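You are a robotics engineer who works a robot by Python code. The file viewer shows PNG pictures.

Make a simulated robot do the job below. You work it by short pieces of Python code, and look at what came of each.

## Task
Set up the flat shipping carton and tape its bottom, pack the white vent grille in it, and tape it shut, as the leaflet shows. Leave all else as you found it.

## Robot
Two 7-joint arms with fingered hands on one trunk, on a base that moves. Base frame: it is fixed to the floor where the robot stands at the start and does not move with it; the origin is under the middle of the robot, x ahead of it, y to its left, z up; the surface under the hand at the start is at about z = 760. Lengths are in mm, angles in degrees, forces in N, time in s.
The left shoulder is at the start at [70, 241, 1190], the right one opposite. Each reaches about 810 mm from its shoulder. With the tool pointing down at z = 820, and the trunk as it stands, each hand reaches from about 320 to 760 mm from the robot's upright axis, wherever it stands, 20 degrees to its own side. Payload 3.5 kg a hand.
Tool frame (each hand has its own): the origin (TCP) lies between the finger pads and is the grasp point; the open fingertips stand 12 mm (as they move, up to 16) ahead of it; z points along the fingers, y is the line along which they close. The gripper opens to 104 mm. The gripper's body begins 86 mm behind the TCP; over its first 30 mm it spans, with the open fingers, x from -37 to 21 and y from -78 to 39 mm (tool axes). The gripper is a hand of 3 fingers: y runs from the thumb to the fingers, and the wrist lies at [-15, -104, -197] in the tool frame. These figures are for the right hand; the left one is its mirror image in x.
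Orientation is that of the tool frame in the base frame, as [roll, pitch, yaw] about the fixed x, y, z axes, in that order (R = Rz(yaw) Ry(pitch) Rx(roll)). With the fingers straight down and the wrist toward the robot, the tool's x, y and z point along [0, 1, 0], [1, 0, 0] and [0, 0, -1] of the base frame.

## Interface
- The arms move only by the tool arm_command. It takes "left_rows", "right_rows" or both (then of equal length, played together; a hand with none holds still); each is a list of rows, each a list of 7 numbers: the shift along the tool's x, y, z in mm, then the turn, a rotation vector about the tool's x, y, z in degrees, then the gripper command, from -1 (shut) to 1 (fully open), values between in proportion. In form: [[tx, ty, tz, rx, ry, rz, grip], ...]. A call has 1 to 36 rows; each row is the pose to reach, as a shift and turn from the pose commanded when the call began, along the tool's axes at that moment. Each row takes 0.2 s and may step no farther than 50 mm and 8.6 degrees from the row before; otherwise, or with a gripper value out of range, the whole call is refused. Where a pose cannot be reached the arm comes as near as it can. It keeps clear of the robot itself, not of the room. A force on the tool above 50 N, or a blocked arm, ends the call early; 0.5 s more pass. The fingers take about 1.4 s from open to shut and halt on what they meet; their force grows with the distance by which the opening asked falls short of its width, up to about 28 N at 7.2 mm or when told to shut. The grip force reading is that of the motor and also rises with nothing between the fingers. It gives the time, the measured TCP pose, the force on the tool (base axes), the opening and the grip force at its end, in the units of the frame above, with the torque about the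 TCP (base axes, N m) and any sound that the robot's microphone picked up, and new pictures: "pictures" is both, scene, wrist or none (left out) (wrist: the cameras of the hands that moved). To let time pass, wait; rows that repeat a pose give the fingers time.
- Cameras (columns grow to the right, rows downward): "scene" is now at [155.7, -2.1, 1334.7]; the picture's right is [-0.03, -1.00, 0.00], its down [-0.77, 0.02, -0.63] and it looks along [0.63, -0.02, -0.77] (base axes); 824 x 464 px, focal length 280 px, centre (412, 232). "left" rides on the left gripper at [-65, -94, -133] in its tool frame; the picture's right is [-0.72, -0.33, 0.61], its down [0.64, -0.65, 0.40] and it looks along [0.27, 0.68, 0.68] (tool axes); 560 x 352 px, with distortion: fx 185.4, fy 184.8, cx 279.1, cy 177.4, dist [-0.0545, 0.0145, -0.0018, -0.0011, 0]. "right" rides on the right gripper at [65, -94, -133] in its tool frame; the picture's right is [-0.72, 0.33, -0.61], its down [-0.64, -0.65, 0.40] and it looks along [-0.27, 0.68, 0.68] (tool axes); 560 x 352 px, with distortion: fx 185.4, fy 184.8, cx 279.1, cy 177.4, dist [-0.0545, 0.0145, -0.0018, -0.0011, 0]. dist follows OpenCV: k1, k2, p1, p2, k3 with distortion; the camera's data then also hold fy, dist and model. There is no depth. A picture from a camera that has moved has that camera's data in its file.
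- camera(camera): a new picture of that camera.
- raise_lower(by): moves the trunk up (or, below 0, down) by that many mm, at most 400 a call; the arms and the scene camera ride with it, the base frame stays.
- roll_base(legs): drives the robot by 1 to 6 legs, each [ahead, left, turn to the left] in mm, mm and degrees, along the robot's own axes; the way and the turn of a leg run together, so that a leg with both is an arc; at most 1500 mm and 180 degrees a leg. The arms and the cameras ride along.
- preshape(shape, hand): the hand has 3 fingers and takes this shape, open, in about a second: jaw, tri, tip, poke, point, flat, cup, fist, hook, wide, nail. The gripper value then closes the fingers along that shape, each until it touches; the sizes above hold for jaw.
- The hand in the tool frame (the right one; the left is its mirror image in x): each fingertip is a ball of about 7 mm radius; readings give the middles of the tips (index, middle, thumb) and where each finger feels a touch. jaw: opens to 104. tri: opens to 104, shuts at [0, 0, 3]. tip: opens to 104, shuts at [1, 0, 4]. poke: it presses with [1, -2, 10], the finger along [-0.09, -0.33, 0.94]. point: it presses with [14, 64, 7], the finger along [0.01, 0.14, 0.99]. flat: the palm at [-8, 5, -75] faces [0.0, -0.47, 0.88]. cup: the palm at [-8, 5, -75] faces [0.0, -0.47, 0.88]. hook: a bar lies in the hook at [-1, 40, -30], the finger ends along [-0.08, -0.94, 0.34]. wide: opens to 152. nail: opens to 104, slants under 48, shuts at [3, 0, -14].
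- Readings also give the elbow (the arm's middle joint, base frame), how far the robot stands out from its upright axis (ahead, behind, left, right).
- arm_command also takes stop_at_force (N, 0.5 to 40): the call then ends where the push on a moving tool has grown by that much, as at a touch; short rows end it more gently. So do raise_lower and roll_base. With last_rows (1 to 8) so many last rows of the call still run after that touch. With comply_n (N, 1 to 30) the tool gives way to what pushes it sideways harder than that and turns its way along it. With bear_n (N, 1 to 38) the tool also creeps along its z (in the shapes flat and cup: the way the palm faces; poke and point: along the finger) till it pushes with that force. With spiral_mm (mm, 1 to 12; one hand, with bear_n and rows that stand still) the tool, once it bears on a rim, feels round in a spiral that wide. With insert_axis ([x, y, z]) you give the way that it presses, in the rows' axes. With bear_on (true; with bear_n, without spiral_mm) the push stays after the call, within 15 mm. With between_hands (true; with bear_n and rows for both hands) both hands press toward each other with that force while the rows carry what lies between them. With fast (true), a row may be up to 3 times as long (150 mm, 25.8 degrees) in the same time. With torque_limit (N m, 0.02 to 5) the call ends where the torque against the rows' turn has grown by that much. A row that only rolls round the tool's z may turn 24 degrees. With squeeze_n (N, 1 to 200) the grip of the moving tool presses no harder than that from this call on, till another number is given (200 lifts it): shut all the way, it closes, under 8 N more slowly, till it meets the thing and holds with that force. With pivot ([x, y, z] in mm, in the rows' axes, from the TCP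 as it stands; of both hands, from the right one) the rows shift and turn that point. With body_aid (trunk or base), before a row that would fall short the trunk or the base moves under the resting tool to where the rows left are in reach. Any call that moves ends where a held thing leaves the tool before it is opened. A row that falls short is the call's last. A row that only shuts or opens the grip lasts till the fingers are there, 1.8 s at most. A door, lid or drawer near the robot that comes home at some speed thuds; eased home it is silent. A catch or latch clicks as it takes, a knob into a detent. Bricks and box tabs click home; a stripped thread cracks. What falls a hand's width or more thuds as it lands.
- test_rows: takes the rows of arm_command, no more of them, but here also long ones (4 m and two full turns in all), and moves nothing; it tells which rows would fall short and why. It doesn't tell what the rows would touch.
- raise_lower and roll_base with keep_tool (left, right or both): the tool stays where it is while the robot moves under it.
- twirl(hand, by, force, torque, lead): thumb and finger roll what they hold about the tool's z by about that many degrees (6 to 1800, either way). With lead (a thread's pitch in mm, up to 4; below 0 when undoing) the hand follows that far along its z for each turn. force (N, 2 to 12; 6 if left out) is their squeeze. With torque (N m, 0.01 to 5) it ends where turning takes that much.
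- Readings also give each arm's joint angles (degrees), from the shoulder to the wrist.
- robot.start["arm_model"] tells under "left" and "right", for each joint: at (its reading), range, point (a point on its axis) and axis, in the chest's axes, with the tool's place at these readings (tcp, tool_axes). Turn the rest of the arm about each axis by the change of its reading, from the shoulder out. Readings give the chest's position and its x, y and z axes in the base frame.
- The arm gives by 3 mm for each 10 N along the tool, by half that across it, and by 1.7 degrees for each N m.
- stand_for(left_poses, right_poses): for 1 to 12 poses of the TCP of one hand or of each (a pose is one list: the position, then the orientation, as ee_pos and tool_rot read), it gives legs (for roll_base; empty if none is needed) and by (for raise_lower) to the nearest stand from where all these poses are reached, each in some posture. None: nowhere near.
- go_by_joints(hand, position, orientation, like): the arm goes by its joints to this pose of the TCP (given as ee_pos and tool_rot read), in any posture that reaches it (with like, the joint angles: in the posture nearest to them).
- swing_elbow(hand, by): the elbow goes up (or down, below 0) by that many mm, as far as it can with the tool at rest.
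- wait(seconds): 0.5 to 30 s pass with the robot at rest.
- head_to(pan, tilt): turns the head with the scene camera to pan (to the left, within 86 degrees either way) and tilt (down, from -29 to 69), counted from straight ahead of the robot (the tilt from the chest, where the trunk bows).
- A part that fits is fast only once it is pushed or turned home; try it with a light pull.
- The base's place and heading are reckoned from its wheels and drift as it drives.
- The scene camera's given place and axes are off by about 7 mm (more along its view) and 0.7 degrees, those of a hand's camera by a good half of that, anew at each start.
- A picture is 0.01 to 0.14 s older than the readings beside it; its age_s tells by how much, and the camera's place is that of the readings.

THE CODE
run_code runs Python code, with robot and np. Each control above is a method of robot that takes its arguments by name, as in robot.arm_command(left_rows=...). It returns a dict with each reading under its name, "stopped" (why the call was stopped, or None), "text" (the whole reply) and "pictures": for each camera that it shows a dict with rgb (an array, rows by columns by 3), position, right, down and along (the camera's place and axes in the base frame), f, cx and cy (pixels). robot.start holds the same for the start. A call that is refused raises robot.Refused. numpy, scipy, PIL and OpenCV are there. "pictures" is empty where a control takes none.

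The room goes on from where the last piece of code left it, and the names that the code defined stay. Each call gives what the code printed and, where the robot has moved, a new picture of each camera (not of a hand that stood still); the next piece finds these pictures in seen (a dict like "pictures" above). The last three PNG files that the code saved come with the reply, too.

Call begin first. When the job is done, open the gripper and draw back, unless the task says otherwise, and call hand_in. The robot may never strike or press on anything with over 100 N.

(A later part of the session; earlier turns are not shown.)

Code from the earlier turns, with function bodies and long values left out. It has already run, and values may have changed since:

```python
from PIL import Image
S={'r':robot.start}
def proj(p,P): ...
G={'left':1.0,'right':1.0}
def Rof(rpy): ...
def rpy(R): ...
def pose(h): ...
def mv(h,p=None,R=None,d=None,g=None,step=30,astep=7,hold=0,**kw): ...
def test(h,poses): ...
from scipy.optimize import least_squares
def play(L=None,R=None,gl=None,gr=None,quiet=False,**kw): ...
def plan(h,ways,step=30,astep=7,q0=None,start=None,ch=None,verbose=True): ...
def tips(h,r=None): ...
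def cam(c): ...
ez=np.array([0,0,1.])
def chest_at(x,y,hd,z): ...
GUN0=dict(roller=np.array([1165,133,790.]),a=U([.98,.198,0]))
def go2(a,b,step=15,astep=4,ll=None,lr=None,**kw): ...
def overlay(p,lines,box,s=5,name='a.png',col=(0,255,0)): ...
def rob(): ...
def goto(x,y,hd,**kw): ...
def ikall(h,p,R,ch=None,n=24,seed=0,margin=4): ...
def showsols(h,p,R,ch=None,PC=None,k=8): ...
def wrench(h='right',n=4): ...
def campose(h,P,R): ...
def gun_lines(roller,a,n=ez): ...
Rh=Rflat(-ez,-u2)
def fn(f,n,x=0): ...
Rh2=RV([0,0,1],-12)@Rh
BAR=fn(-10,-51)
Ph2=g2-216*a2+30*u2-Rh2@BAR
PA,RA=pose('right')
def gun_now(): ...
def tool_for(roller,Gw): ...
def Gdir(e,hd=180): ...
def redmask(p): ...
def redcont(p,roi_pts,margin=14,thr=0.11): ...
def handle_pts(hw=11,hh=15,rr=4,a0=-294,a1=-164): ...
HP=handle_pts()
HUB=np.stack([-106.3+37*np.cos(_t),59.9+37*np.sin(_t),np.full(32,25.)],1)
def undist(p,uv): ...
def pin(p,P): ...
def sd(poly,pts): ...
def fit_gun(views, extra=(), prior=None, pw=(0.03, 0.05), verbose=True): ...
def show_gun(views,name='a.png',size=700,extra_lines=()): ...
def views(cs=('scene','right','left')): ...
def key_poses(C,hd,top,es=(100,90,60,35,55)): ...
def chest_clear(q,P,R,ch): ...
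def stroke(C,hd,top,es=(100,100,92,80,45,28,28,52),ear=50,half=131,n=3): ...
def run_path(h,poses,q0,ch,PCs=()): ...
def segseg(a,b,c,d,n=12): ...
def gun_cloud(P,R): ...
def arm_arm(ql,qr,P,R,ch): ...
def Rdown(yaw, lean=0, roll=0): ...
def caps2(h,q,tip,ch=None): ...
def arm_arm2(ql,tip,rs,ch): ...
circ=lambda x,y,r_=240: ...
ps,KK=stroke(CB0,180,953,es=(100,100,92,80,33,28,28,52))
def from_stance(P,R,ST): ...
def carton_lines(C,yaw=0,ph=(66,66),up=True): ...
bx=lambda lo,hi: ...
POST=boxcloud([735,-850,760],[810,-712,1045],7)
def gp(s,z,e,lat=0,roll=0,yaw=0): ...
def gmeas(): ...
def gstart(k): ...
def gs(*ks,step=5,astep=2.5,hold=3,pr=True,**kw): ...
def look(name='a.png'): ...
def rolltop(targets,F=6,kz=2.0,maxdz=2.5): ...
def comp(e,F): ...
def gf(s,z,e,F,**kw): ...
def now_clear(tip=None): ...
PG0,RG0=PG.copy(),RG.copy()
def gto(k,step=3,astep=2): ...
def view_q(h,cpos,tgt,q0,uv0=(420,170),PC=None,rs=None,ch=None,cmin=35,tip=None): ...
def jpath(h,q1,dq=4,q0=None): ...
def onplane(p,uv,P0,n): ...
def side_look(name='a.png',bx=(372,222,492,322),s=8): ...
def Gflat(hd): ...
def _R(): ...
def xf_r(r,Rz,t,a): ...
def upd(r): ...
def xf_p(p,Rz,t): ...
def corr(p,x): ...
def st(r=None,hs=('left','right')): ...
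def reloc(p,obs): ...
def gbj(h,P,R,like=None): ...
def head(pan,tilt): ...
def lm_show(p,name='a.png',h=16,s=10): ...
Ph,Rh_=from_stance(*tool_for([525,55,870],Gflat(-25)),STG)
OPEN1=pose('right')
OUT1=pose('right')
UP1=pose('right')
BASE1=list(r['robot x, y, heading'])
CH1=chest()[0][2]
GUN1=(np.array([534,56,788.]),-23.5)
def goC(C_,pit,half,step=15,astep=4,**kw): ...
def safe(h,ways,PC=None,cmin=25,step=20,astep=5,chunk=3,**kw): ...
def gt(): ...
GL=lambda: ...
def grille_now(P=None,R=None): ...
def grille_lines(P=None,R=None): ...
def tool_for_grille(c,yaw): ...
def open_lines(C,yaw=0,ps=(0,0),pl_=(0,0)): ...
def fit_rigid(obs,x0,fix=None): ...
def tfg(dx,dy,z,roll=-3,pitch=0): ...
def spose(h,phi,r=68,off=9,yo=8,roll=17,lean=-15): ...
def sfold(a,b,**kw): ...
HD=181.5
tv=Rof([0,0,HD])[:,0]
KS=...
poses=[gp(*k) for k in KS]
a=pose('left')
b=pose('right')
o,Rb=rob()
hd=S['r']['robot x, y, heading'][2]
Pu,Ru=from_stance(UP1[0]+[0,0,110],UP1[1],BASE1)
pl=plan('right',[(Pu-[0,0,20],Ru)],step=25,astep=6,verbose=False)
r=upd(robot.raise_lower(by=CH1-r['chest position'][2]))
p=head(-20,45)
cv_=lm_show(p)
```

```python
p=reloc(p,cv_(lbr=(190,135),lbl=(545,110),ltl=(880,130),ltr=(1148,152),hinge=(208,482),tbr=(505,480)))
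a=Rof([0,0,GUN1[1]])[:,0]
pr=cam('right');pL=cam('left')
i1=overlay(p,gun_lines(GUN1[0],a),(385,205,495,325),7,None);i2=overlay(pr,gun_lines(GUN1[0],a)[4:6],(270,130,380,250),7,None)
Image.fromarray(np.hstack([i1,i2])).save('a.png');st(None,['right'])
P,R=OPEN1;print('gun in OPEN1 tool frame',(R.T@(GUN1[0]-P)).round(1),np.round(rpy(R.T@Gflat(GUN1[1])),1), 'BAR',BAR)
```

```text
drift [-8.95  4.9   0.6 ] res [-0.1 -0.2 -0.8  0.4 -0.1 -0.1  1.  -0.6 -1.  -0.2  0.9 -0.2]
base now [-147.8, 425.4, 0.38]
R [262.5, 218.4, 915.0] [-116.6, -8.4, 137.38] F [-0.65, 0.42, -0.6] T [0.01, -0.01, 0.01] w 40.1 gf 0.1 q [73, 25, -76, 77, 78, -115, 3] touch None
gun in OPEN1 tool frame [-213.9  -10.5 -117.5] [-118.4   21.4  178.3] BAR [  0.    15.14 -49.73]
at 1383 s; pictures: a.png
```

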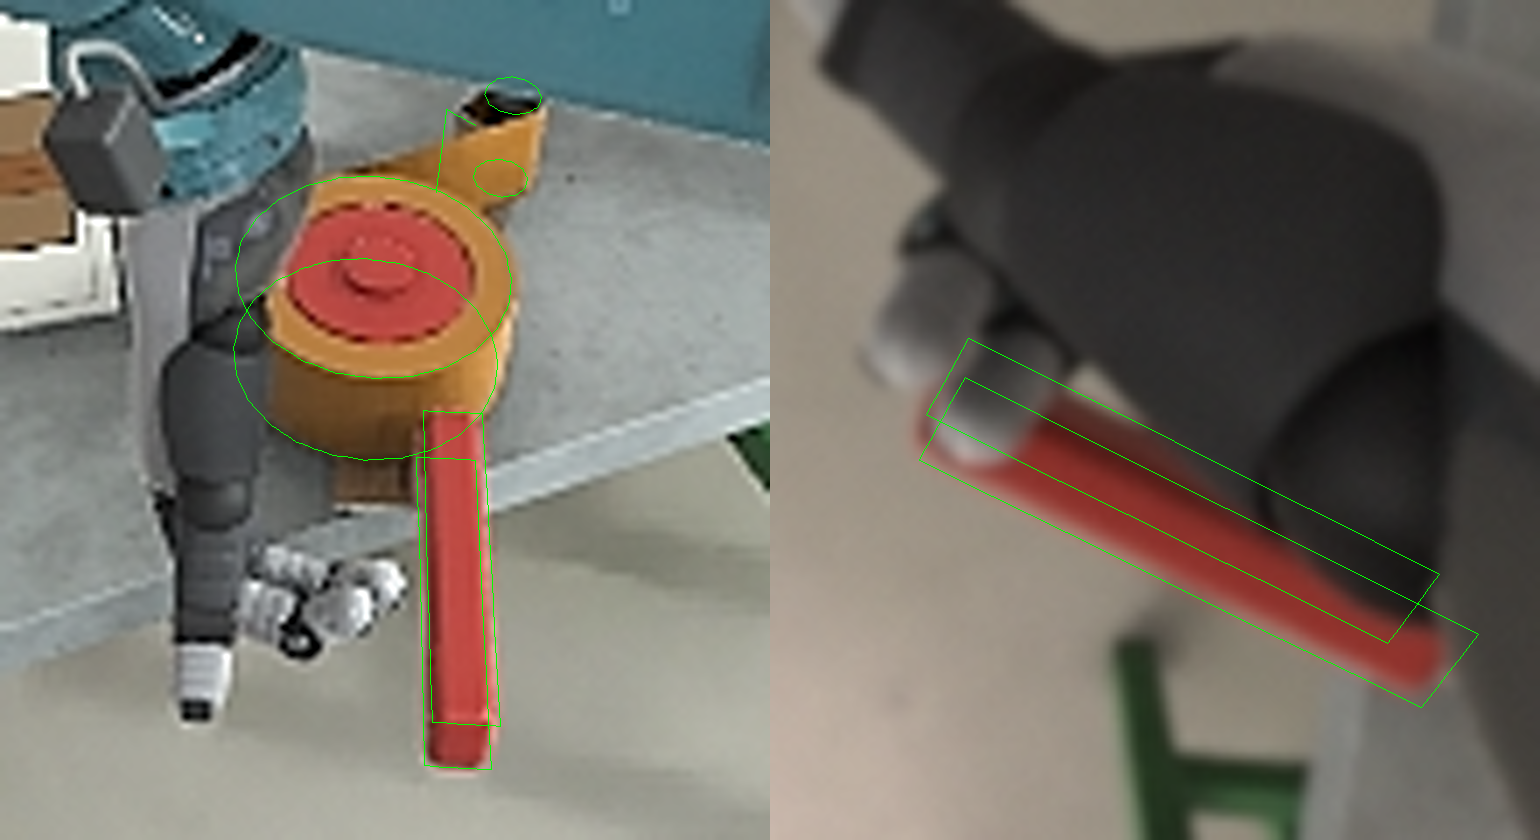

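```python
r=mv('right',*UP1,step=15)
r=mv('right',OUT1[0]+[0,0,2],OUT1[1],step=10,stop_at_force=3)
if not r['stopped']:
    mid=OUT1[0]*0.4+OPEN1[0]*0.6+[0,0,2]
    r=mv('right',mid,OPEN1[1],step=6,stop_at_force=2)
p=cam('scene');pr=cam('right');P,R=pose('right')
i1=overlay(p,gun_lines(GUN1[0],a),(385,215,495,335),7,None);i2=overlay(pr,gun_lines(GUN1[0],a)[4:6],(240,90,460,330),3.5,None)
Image.fromarray(np.hstack([i1,i2])).save('a.png');print(((tips('right')-GUN1[0])@Gflat(GUN1[1])).round(1))
```

```text
R [271.0, 207.3, 868.2] [-116.5, -8.5, 136.59] F [-0.47, -0.26, 0.8] T [0.03, 0.0, 0.0] w 40.1 gf 0.0 q [74, 24, -85, 69, 80, -106, -2] touch None
R [292.8, 199.6, 761.3] [-116.4, -8.5, 136.79] F [-0.58, -0.18, 0.9] T [0.01, -0.01, 0.0] w 40.1 gf 0.1 q [67, 8, -87, 33, 73, -92, -21] touch None
R [298.6, 161.8, 758.0] [-116.8, -8.6, 136.59] F [-0.57, 0.53, -0.9] T [0.0, -0.01, 0.0] w 40.1 gf 0.1 q [67, 11, -86, 30, 72, -91, -26] touch None
[[-259.1   34.9  -50.7]
 [-244.3   25.6  -60.5]
 [-287.9   76.4  -46.6]]
at 1391 s; pictures: scene, right, a.png
```

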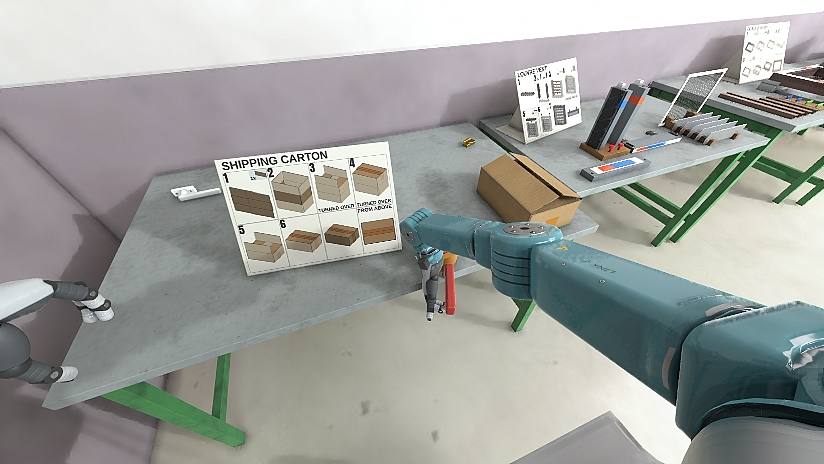

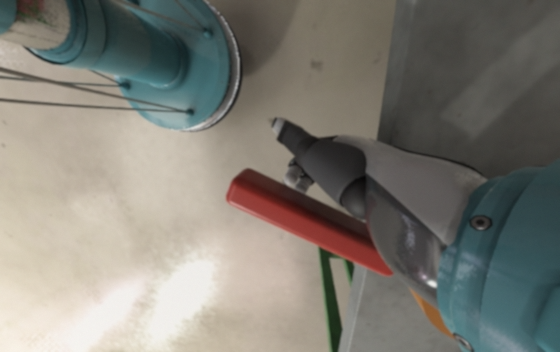

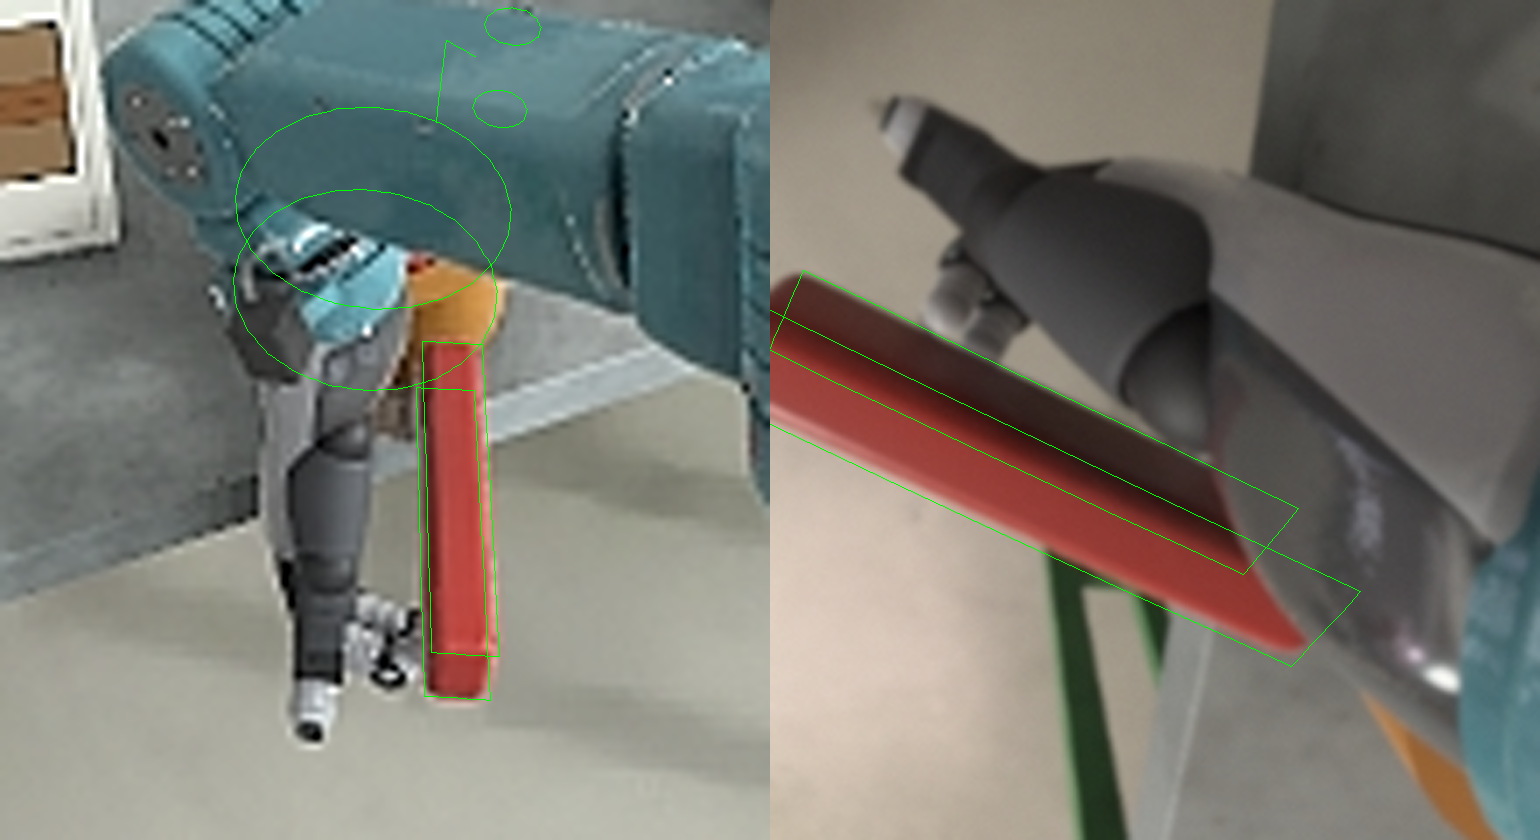

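```python
r=mv('right',OPEN1[0]+[-0.5,3,3],OPEN1[1],step=4,stop_at_force=1.8,hold=2)
p=cam('scene');pr=cam('right');P,R=pose('right')
i1=overlay(p,gun_lines(GUN1[0],a),(385,215,495,335),7,None);i2=overlay(pr,gun_lines(GUN1[0],a)[4:6],(220,90,440,330),3.5,None)
Image.fromarray(np.hstack([i1,i2])).save('a.png');print(((tips('right')-GUN1[0])@Gflat(GUN1[1])).round(1))
```

```text
R [303.9, 137.3, 762.2] [-116.9, -8.6, 136.59] F [0.5, 0.09, 0.08] T [-0.01, -0.0, 0.0] w 40.1 gf 0.1 q [67, 13, -86, 29, 72, -91, -29] touch None
[[-244.5   14.6  -46.4]
 [-229.6    5.3  -56.3]
 [-273.2   56.1  -42.3]]
at 1393 s; pictures: scene, right, a.png
```

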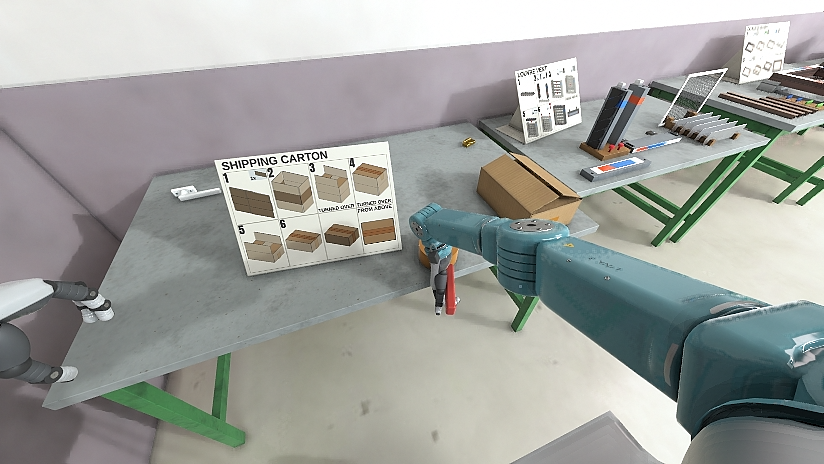

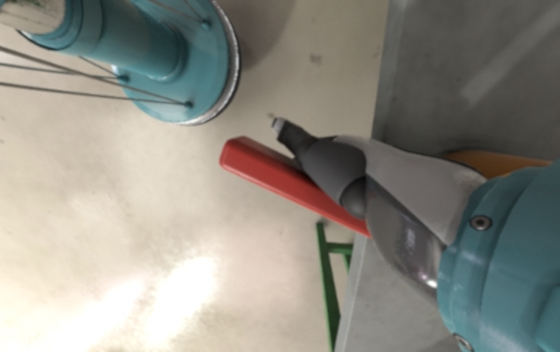

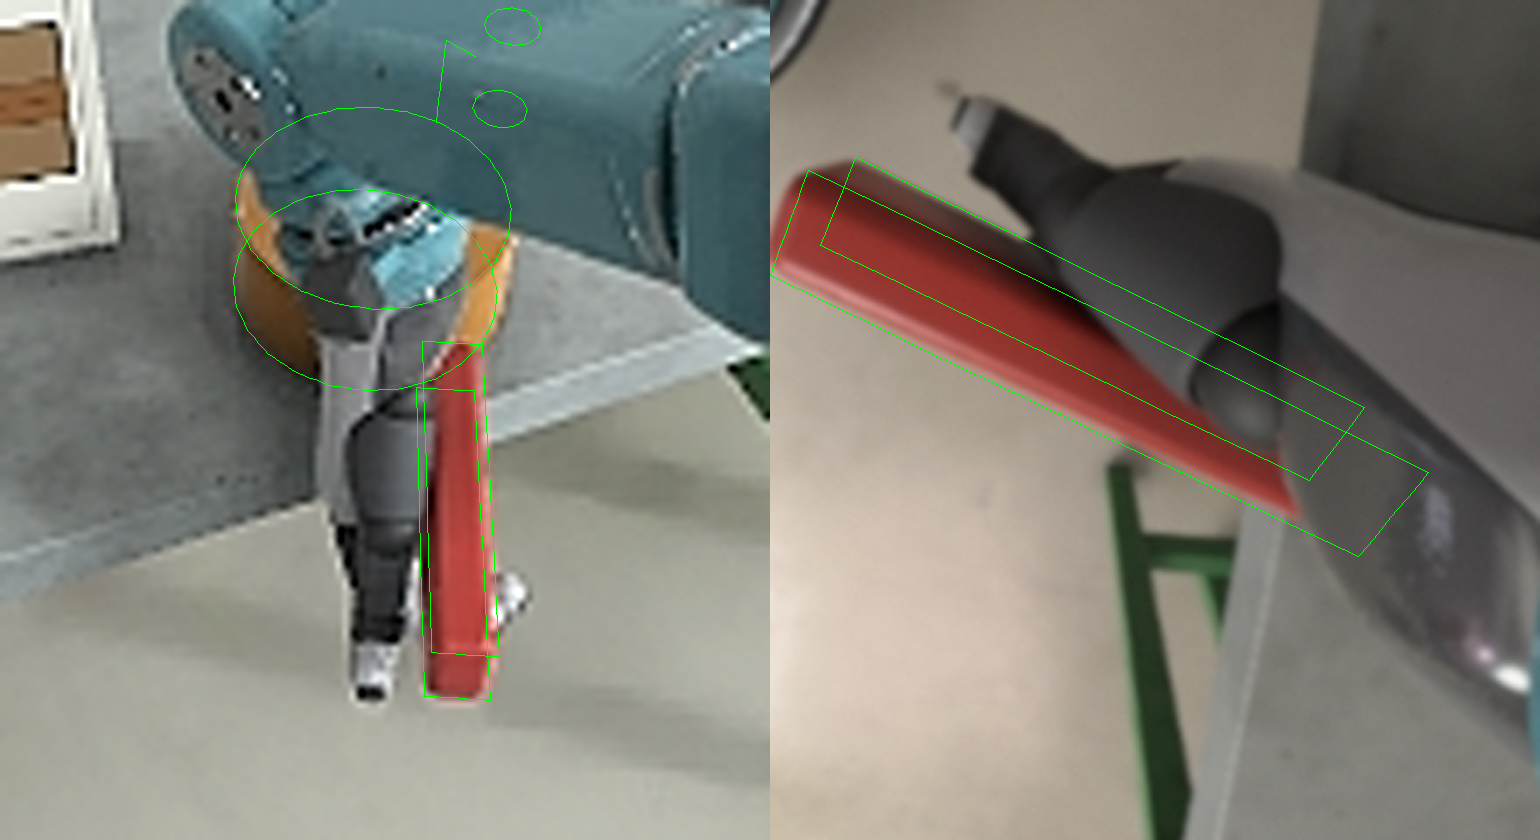

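```python
r=mv('right',d=[0,-2.5,0],hold=2,quiet=True)
for g in (0.5,0.1,-0.3,-0.7,-1):
    r=mv('right',g=g,hold=2,quiet=True);print(g,r['right_gripper_width'],r['right_grip_force'],r.get('right_mean force'),r.get('right_touch'))
st(r,['right'])
p=cam('scene');pr=cam('right');P,R=pose('right')
i1=overlay(p,gun_lines(GUN1[0],a),(385,215,495,335),7,None);i2=overlay(pr,gun_lines(GUN1[0],a)[4:6],(200,90,420,330),3.5,None)
Image.fromarray(np.hstack([i1,i2])).save('a.png')
```

```text
0.5 29.9 0.0 [0.18, 0.6, -0.29] [None, None, [17.7, -11.3, -70.2]]
0.1 22.3 0.1 [-0.1, 0.48, -0.03] [[9.0, 8.9, -34.4], None, [18.8, -10.8, -69.9]]
-0.3 13.3 2.7 [-0.35, 0.13, -0.11] [[8.3, 2.1, -40.9], None, [13.0, -16.6, -76.2]]
-0.7 10.5 14.0 [-0.62, 0.19, -0.19] [[9.4, -0.5, -40.1], [-9.5, 1.0, -46.6], [11.7, -17.2, -77.8]]
-1 7.8 19.7 [-0.41, -0.03, 0.26] [[9.2, -4.3, -42.9], [-9.0, -1.6, -49.9], [10.8, -20.1, -79.9]]
R [303.0, 135.1, 762.4] [-116.2, -8.5, 136.59] F [-0.41, -0.03, 0.26] T [-0.23, 0.2, 0.0] w 7.8 gf 19.7 q [67, 12, -86, 27, 72, -91, -30] touch [[9.2, -4.3, -42.9], [-9.0, -1.6, -49.9], [10.8, -20.1, -79.9]]
at 1400 s; pictures: scene, right, a.png
```

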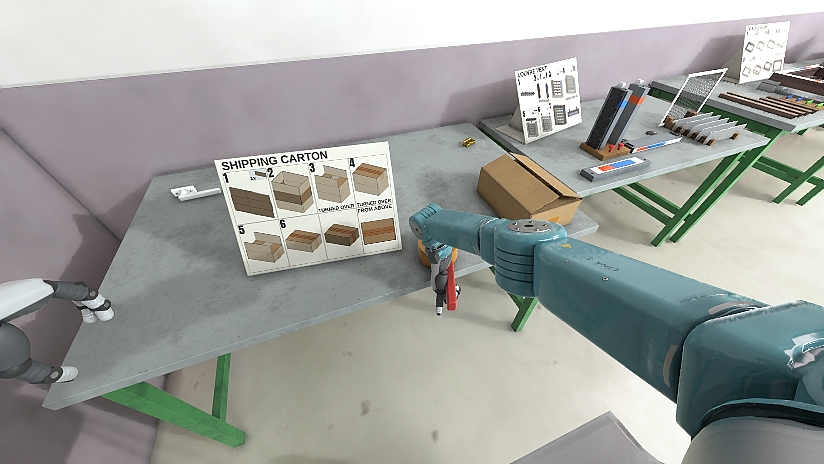

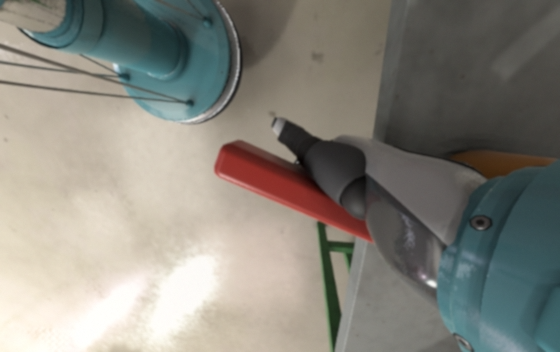

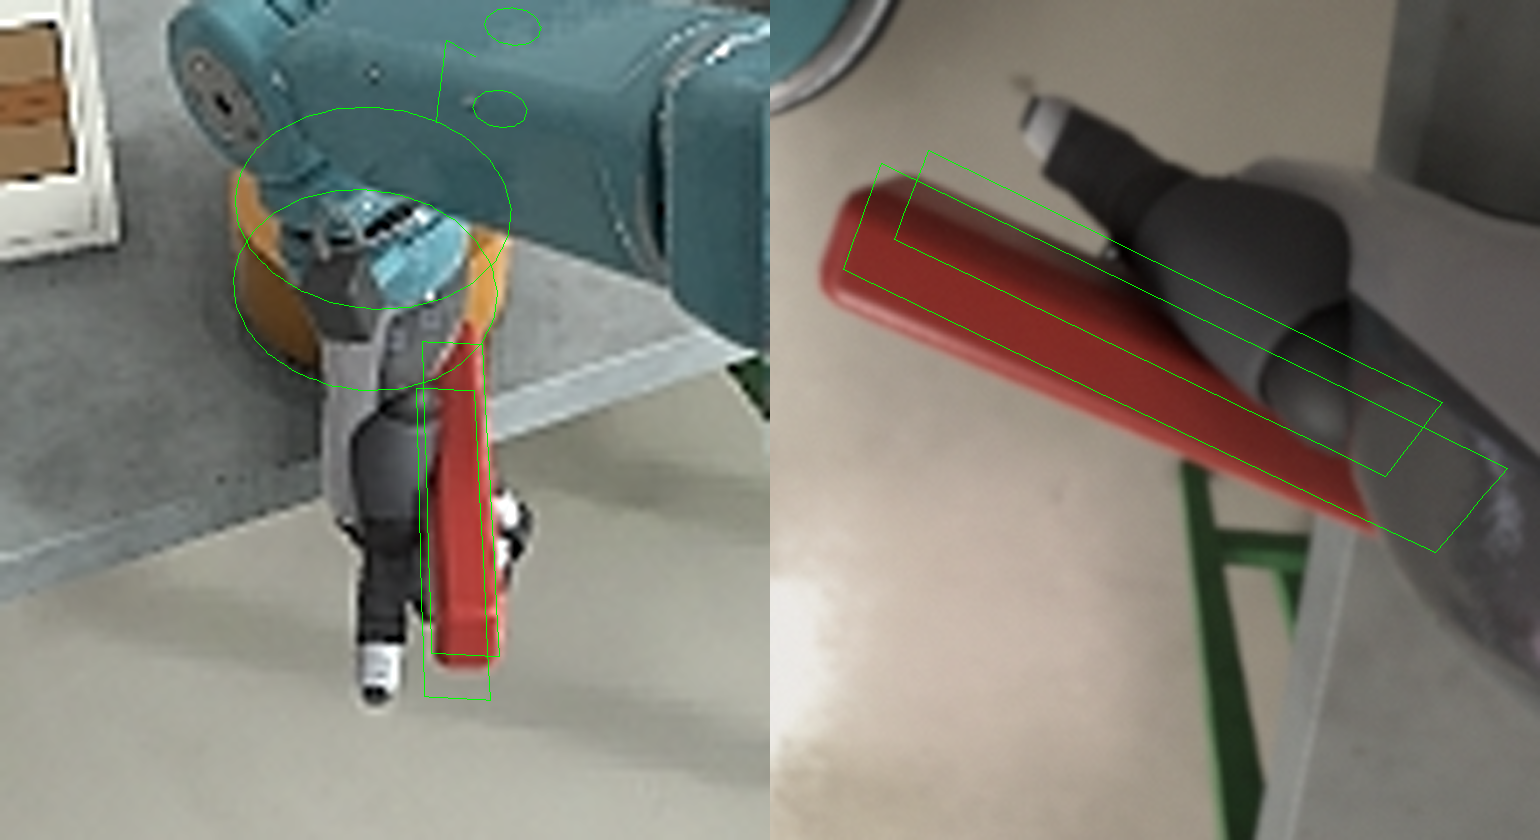

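```python
r=mv('right',d=[0,0,15],step=4,hold=2)
r=mv('right',d=[0,0,65],step=8,hold=2)
P,R=pose('right');Pc,Rc__=OPEN1[0]+[0,0,4],OPEN1[1]
PG,RG=PG0.copy(),RG0.copy()
V=views(('scene','right','left'));PG,RG=fit_gun(V);show_gun(V);g,Gw=gun_now();print(g.round(),np.round(rpy(Gw),1),PG.round(1),np.round(rpy(RG),1))
```

```text
R [303.2, 136.0, 775.5] [-116.5, -8.4, 136.59] F [-0.08, -0.41, -2.81] T [-0.12, 0.27, -0.09] w 4.2 gf 27.8 q [68, 16, -85, 36, 72, -94, -26] touch [[9.1, -6.8, -48.6], [-6.4, -5.0, -53.3], [12.6, -16.9, -78.0]]
R [305.2, 136.0, 842.1] [-116.6, -8.5, 136.69] F [-0.01, 0.46, -3.97] T [-0.18, 0.5, 0.06] w 2.1 gf 28.3 q [74, 24, -85, 53, 76, -101, -18] touch [[7.5, -11.3, -51.1], [-7.3, -3.6, -56.8], [14.3, -15.0, -75.9]]
gun shift(a,u,n) [-0.6  1.1 32.4] rot [  1.1 -29.5  11.8] roller moved (gun axes) [-26.9  42.8 139.3] npts [60, 256, 0]
crop (354, 149) scale 4.545
crop (210, 2) scale 2.0
crop (416, 0) scale 4.861
[542. 128. 992.] [ -8.2 -24.2  -5.5] [-154.   -86.  -218.2] [-111.5   46.8 -162.4]
at 1405 s; pictures: scene, right
```

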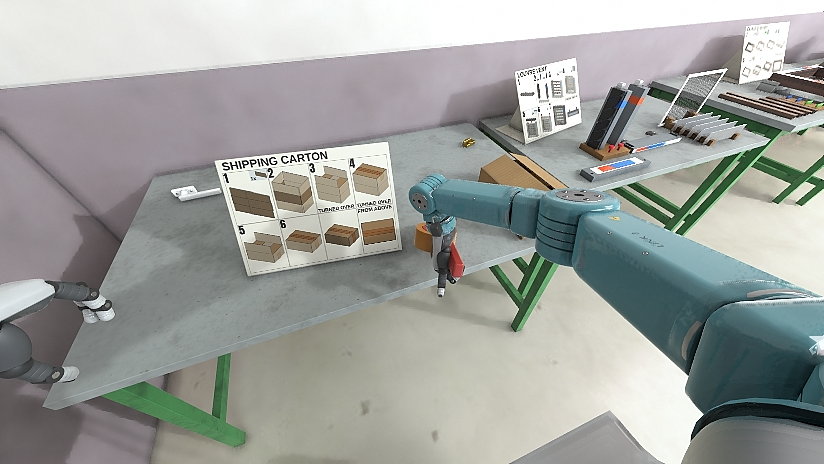

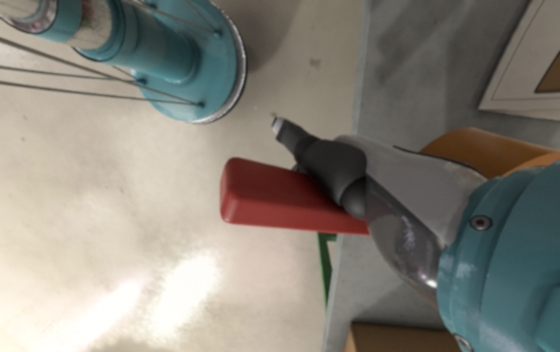

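```python
PG,RG=PG0.copy(),RG0.copy()
p=head(-30,50);pr=cam('right');P,R=pose('right');g,Gw=gun_now()
uv=proj(p,g+Gw@[-170,40,0])[0].astype(int);b1=(uv[0]-60,uv[1]-60,uv[0]+60,uv[1]+60);print(b1)
i1=overlay(p,gun_lines(g,Gw[:,0],Gw[:,2]),b1,7,None);i2=overlay(pr,gun_lines(g,Gw[:,0],Gw[:,2])[4:6],(200,60,560,340),3,None)
Image.fromarray(np.hstack([i1,i2])).save('a.png');st(None,['right'])
```

```text
(np.int64(346), np.int64(159), np.int64(466), np.int64(279))
R [305.2, 135.9, 841.9] [-116.6, -8.4, 136.69] F [-0.14, 0.28, -3.9] T [-0.12, 0.46, 0.05] w 2.1 gf 27.4 q [74, 24, -85, 53, 76, -101, -18] touch [[8.7, -10.8, -51.6], [-7.9, -4.2, -56.4], [15.6, -15.2, -75.9]]
at 1406 s; pictures: scene, a.png
```

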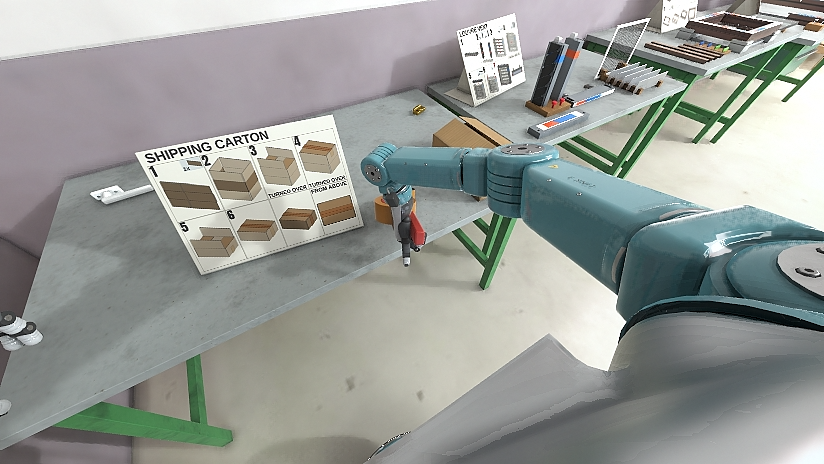

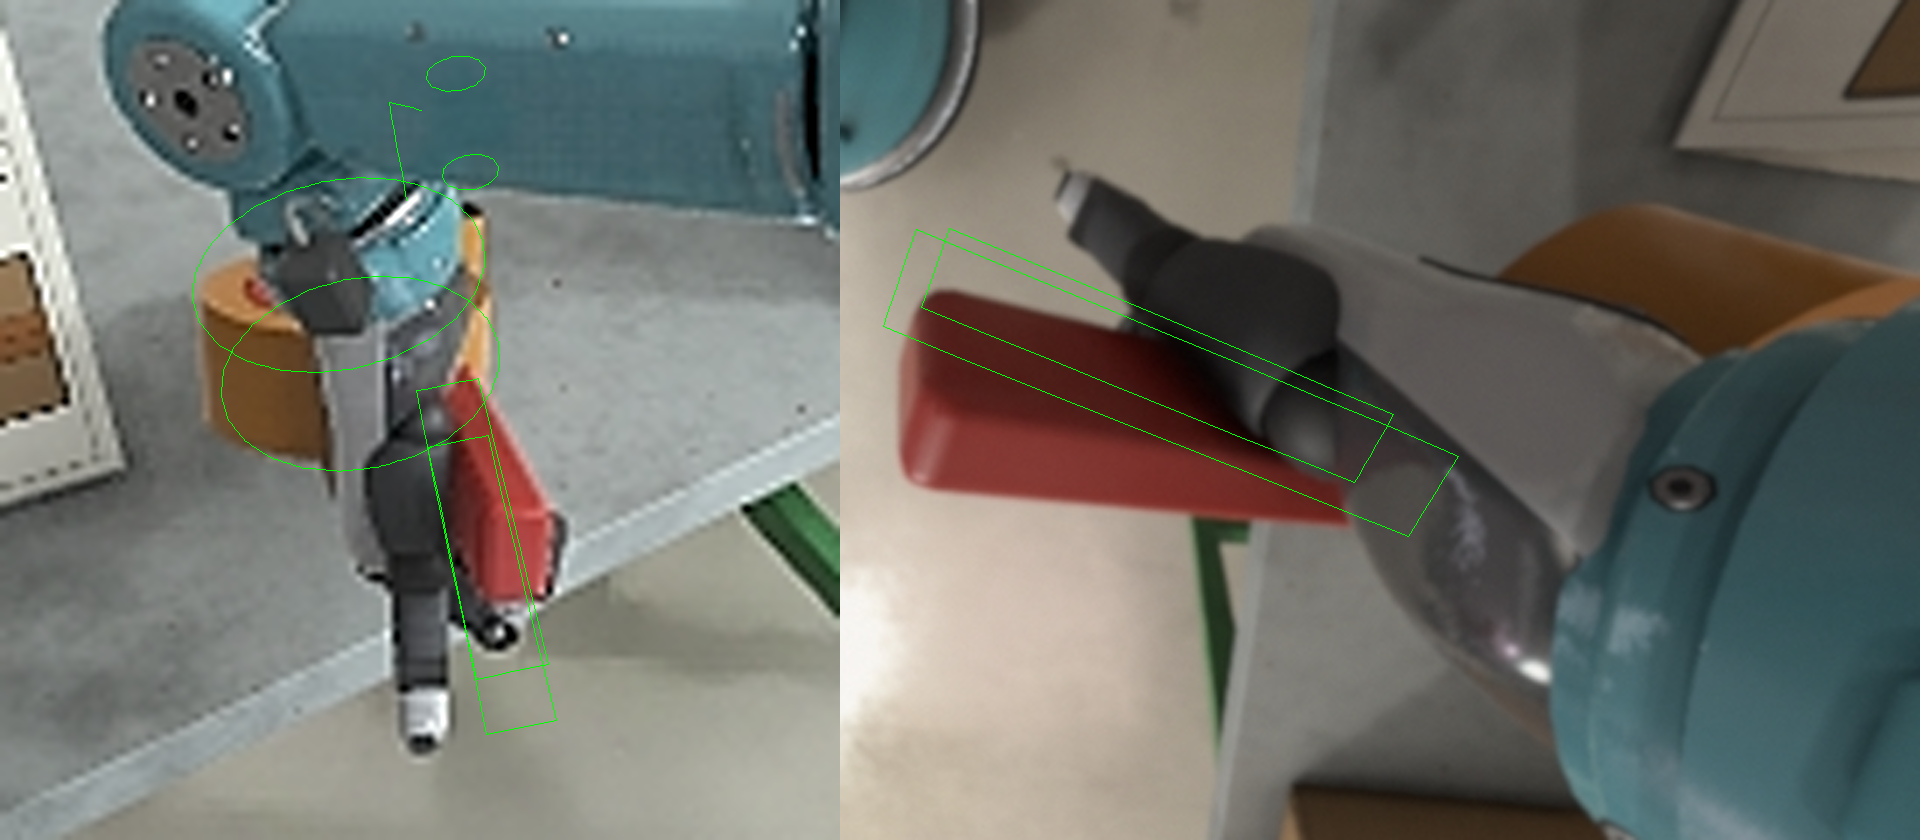

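```python
for n in ['HOLD1']:
    v=globals()[n];print(n,np.round(v[0],1),np.round(rpy(v[1]),1))
print('GUN0',GUN0);print('PA',PA,np.round(rpy(RA),1));print('Ph2',Ph2,np.round(rpy(Rh2),1));print('Ph',Ph,np.round(rpy(Rh),1))
def hc(Pg,Rg):
    c=Pg+Rg@[-230,30,0];a_=Rg[:,0];c0=c-a_*c[0]/a_[0];return c0.round(1),'a at x=0',round(float((c0-Pg)@a_),1),'axis',a_.round(2),'u',Rg[:,1].round(2),'n',Rg[:,2].round(2)
print('PG0',hc(PG0,RG0));print('last',hc(np.array([-213.9,2.5,-119.3]),Rof([-123.1,20.1,174])))
P,R=np.array([303,135.1,762.4]),OPEN1[1];print('this',hc(R.T@(GUN1[0]-P),R.T@Gflat(GUN1[1])))
for i in range(8):
    r=mv('right',d=[0,0,-9.7],step=4,hold=2,quiet=True);print(r['right_ee_pos'],r.get('right_mean force'),r['right_wrist_torque'],r['right_gripper_width'])
    if r['right_mean force'][2]>1: break
```

```text
HOLD1 [305.  133.9 757.8] [-116.5   -8.5  136.5]
GUN0 {'roller': array([1165.,  133.,  790.]), 'a': array([0.98, 0.2 , 0.  ])}
PA [314.3  38.9 779.9] [-117.8   -0.1  142.6]
Ph2 [314.85  38.61 780.  ] [-118.     0.   142.9]
Ph [113.66 150.63 838.95] [-118.     0.   154.9]
PG0 (array([  0. ,   1.2, -60.4]), 'a at x=0', -218.4, 'axis', array([-0.92,  0.1 , -0.37]), 'u', array([ 0.36,  0.56, -0.74]), 'n', array([ 0.13, -0.82, -0.56]))
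last (array([  0. ,  -3.5, -68. ]), 'a at x=0', -218.0, 'axis', array([-0.93,  0.1 , -0.34]), 'u', array([ 0.34,  0.51, -0.79]), 'n', array([ 0.1 , -0.85, -0.51]))
this (array([  0. ,   1.1, -59.9]), 'a at x=0', -221.5, 'axis', array([-0.93,  0.03, -0.37]), 'u', array([ 0.34,  0.47, -0.82]), 'n', array([ 0.15, -0.88, -0.44]))
[306.2, 135.4, 834.0] [-0.48, -0.18, -1.81] [-0.2, 0.08, 0.09] 1.9
[305.0, 134.2, 823.7] [-0.76, 0.42, -1.19] [-0.22, -0.01, -0.01] 1.6
[303.2, 134.6, 814.4] [-0.35, -0.22, -1.45] [-0.21, 0.0, -0.04] 1.6
[304.8, 135.9, 804.3] [-1.09, 0.22, -0.33] [-0.26, -0.12, -0.03] 1.5
[303.4, 134.3, 794.6] [-0.86, 0.7, -0.92] [-0.3, -0.17, -0.03] 1.5
[304.6, 135.1, 785.1] [-0.91, 0.12, -0.44] [-0.32, -0.14, -0.05] 1.5
[305.1, 135.4, 774.0] [-1.18, 0.19, -0.51] [-0.33, -0.18, 0.0] 1.5
[305.0, 135.9, 762.9] [-0.9, 0.16, -0.54] [-0.32, -0.21, 0.02] 1.5
at 1416 s; pictures: scene, right
```

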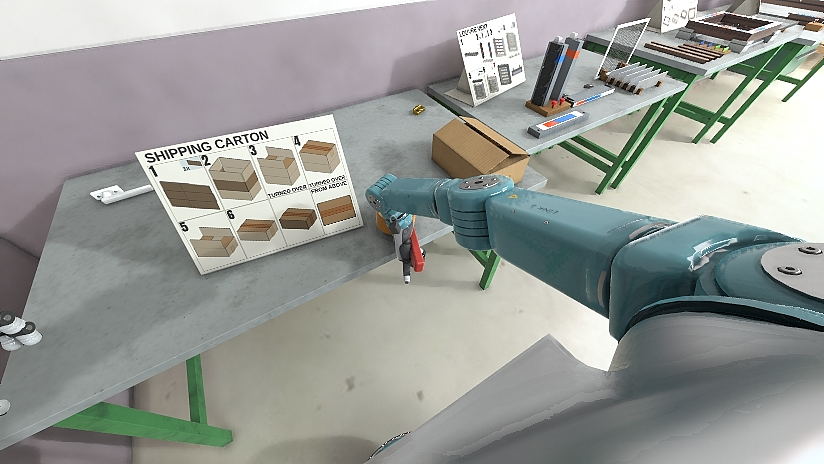

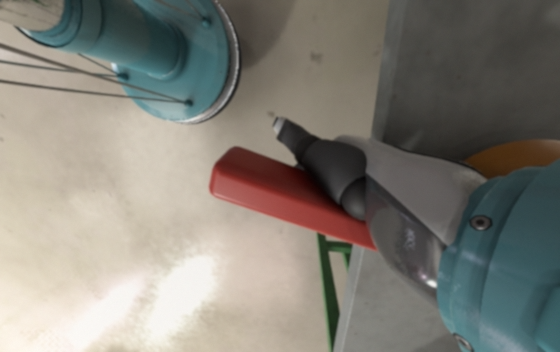

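```python
r=mv('right',d=[0,0,2],hold=2,quiet=True)
for g in (-0.8,-0.6,-0.4,-0.2,0,0.3,0.6,1):
    r=mv('right',g=g,hold=1,quiet=True);print(g,r['right_gripper_width'],r['right_grip_force'],r.get('right_mean force',r['right_force']),r.get('right_touch'),r.get('sound'))
p=cam('scene');pr=cam('right');P,R=pose('right')
i1=overlay(p,gun_lines(GUN1[0],a),(345,175,455,295),7,None);i2=overlay(pr,gun_lines(GUN1[0],a)[4:6],(200,90,420,330),3.5,None)
Image.fromarray(np.hstack([i1,i2])).save('a.png')
```

```text
-0.8 4.5 0.0 [0.21, -0.11, -1.06] [[11.8, -3.2, -53.6], None, None] None
-0.6 8.9 0.1 [0.36, 0.34, -1.34] [[10.7, -2.2, -44.9], None, None] None
-0.4 12.9 0.0 [-0.05, -0.01, -1.0] [[11.1, -0.4, -40.0], None, None] None
-0.2 17.1 0.1 [0.45, 0.1, -1.18] [[11.2, 0.7, -33.9], None, None] None
0 20.6 0.1 [0.42, 0.24, -1.3] [[9.0, 4.6, -32.1], None, None] None
0.3 26.0 0.1 [-0.14, 0.22, -0.46] None None
0.6 31.6 0.1 [-0.06, 0.08, 0.05] None None
1 39.8 0.0 [-0.27, 0.13, -0.16] None None
at 1423 s; pictures: scene, right, a.png
```

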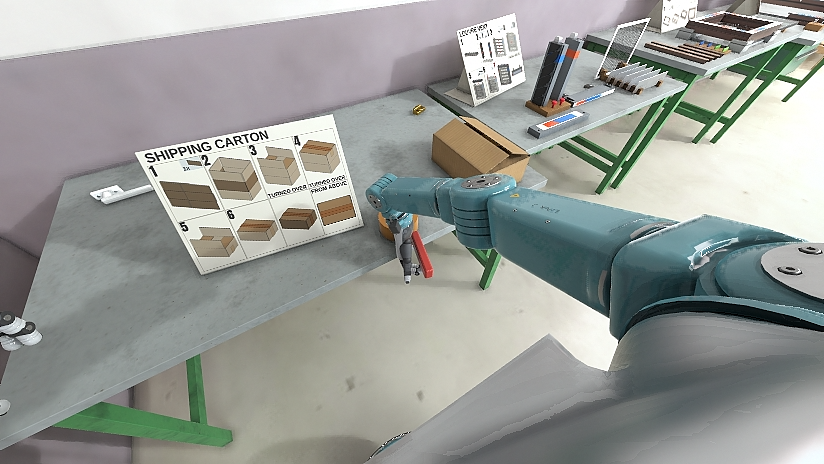

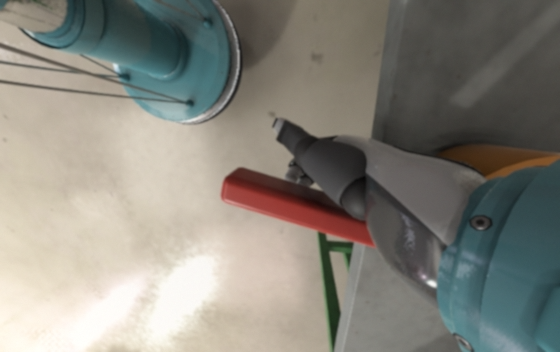

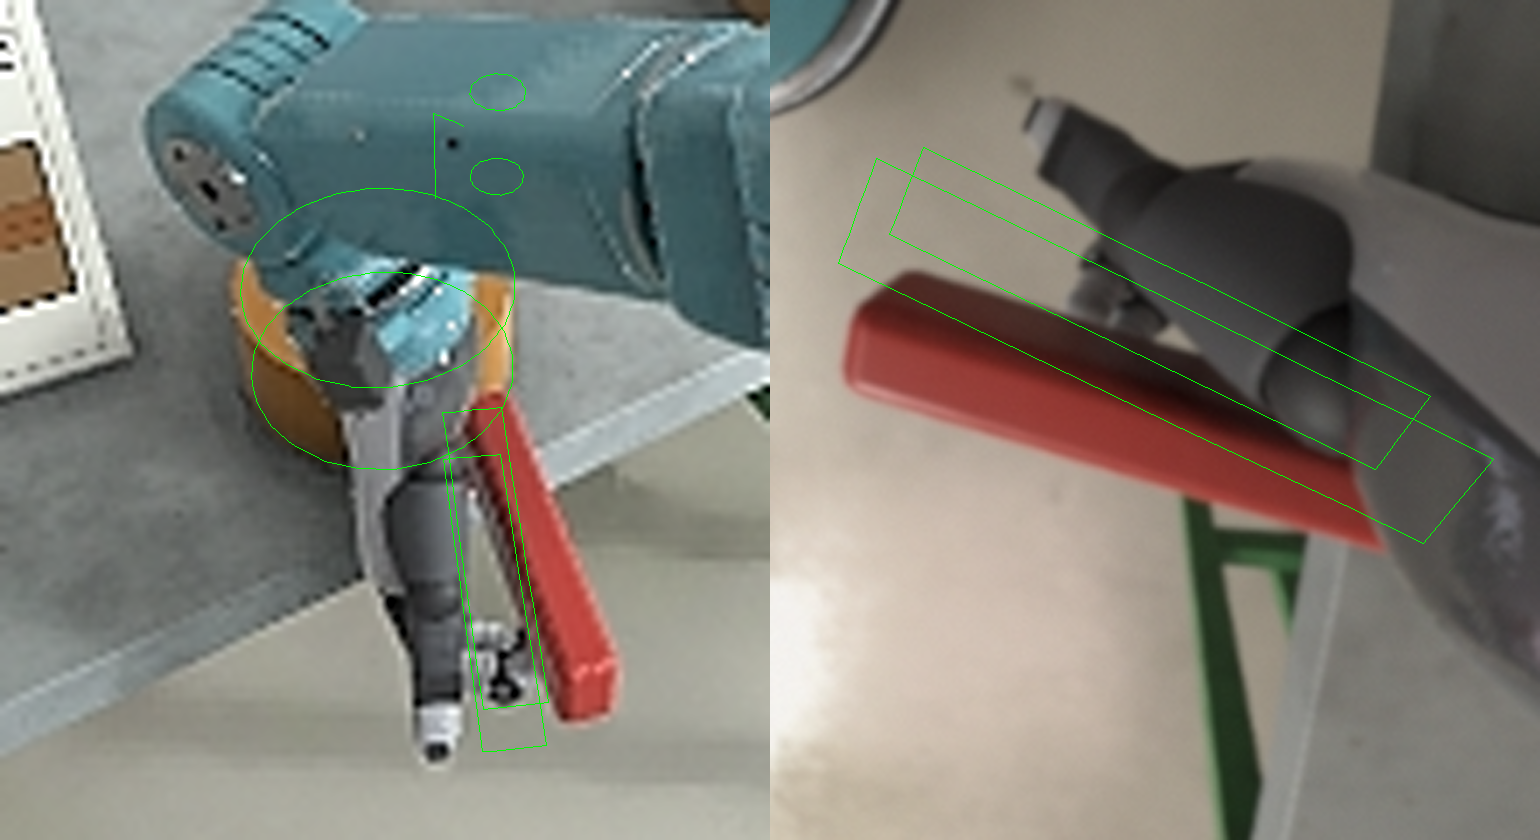

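```python
r=mv('right',d=[-10,45,0],step=8,stop_at_force=2)
r=mv('right',d=[-20,40,40],step=12)
def fit_flat(pics,x0):
    global PG,RG
    V=[(p_,np.zeros(3),np.eye(3)) for p_ in pics];x=np.array(x0,float)
    data=[]
    for p_ in pics:
        W=np.r_[x[:2],788]+np.r_[HP[::5],HUB]@Gflat(x[2]).T;uv=redcont(p_,W);data.append(undist(p_,uv) if len(uv) else uv)
    def f(x,sc):
        out=[];W=lambda m:np.r_[x[:2],788]+m@Gflat(x[2]).T
        for p_,pts in zip(pics,data):
            if not len(pts): continue
            d=sd(pin(p_,W(HP)),pts)
            if ((W(HUB)-p_['position'])@p_['along']).min()>20:
                d2=sd(pin(p_,W(HUB)),pts);d=np.where((np.abs(d2)<np.abs(d))|((d>0)&(d2<0)),d2,d)
            out.append(np.where(d>0,np.sqrt(2*sc*sc*(np.sqrt(1+(d/sc)**2)-1)),-sc*np.sqrt(np.minimum(np.log1p((d/sc)**2),1.5))))
        return np.concatenate(out)
    for sc in (6,2.5,1): x=least_squares(f,x,args=(sc,)).x
    print('gun',x.round(1),[len(d) for d in data]);return x
p=cam('scene');pr=cam('right');pL=cam('left')
xg=fit_flat([p,pr],[545,80,-12]);g0=np.r_[xg[:2],788];a=Gflat(xg[2])[:,0]
i1=overlay(p,gun_lines(g0,a),(345,175,455,295),7,None);i2=overlay(pr,gun_lines(g0,a)[4:6],(220,110,440,350),3.5,None)
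Image.fromarray(np.hstack([i1,i2])).save('a.png')
```

```text
R [293.0, 179.6, 765.9] [-116.4, -8.6, 136.59] F [-0.47, -0.26, 0.2] T [0.01, 0.03, 0.02] w 39.8 gf 0.1 q [67, 12, -87, 36, 74, -93, -21] touch None
R [274.5, 220.0, 806.6] [-116.6, -8.5, 136.99] F [-0.1, -0.82, 0.1] T [-0.03, -0.0, 0.0] w 39.8 gf 0.1 q [70, 17, -88, 57, 77, -98, -6] touch None
gun [549.6  71.9 -14.2] [119, 240]
at 1427 s; pictures: scene, right, a.png
```

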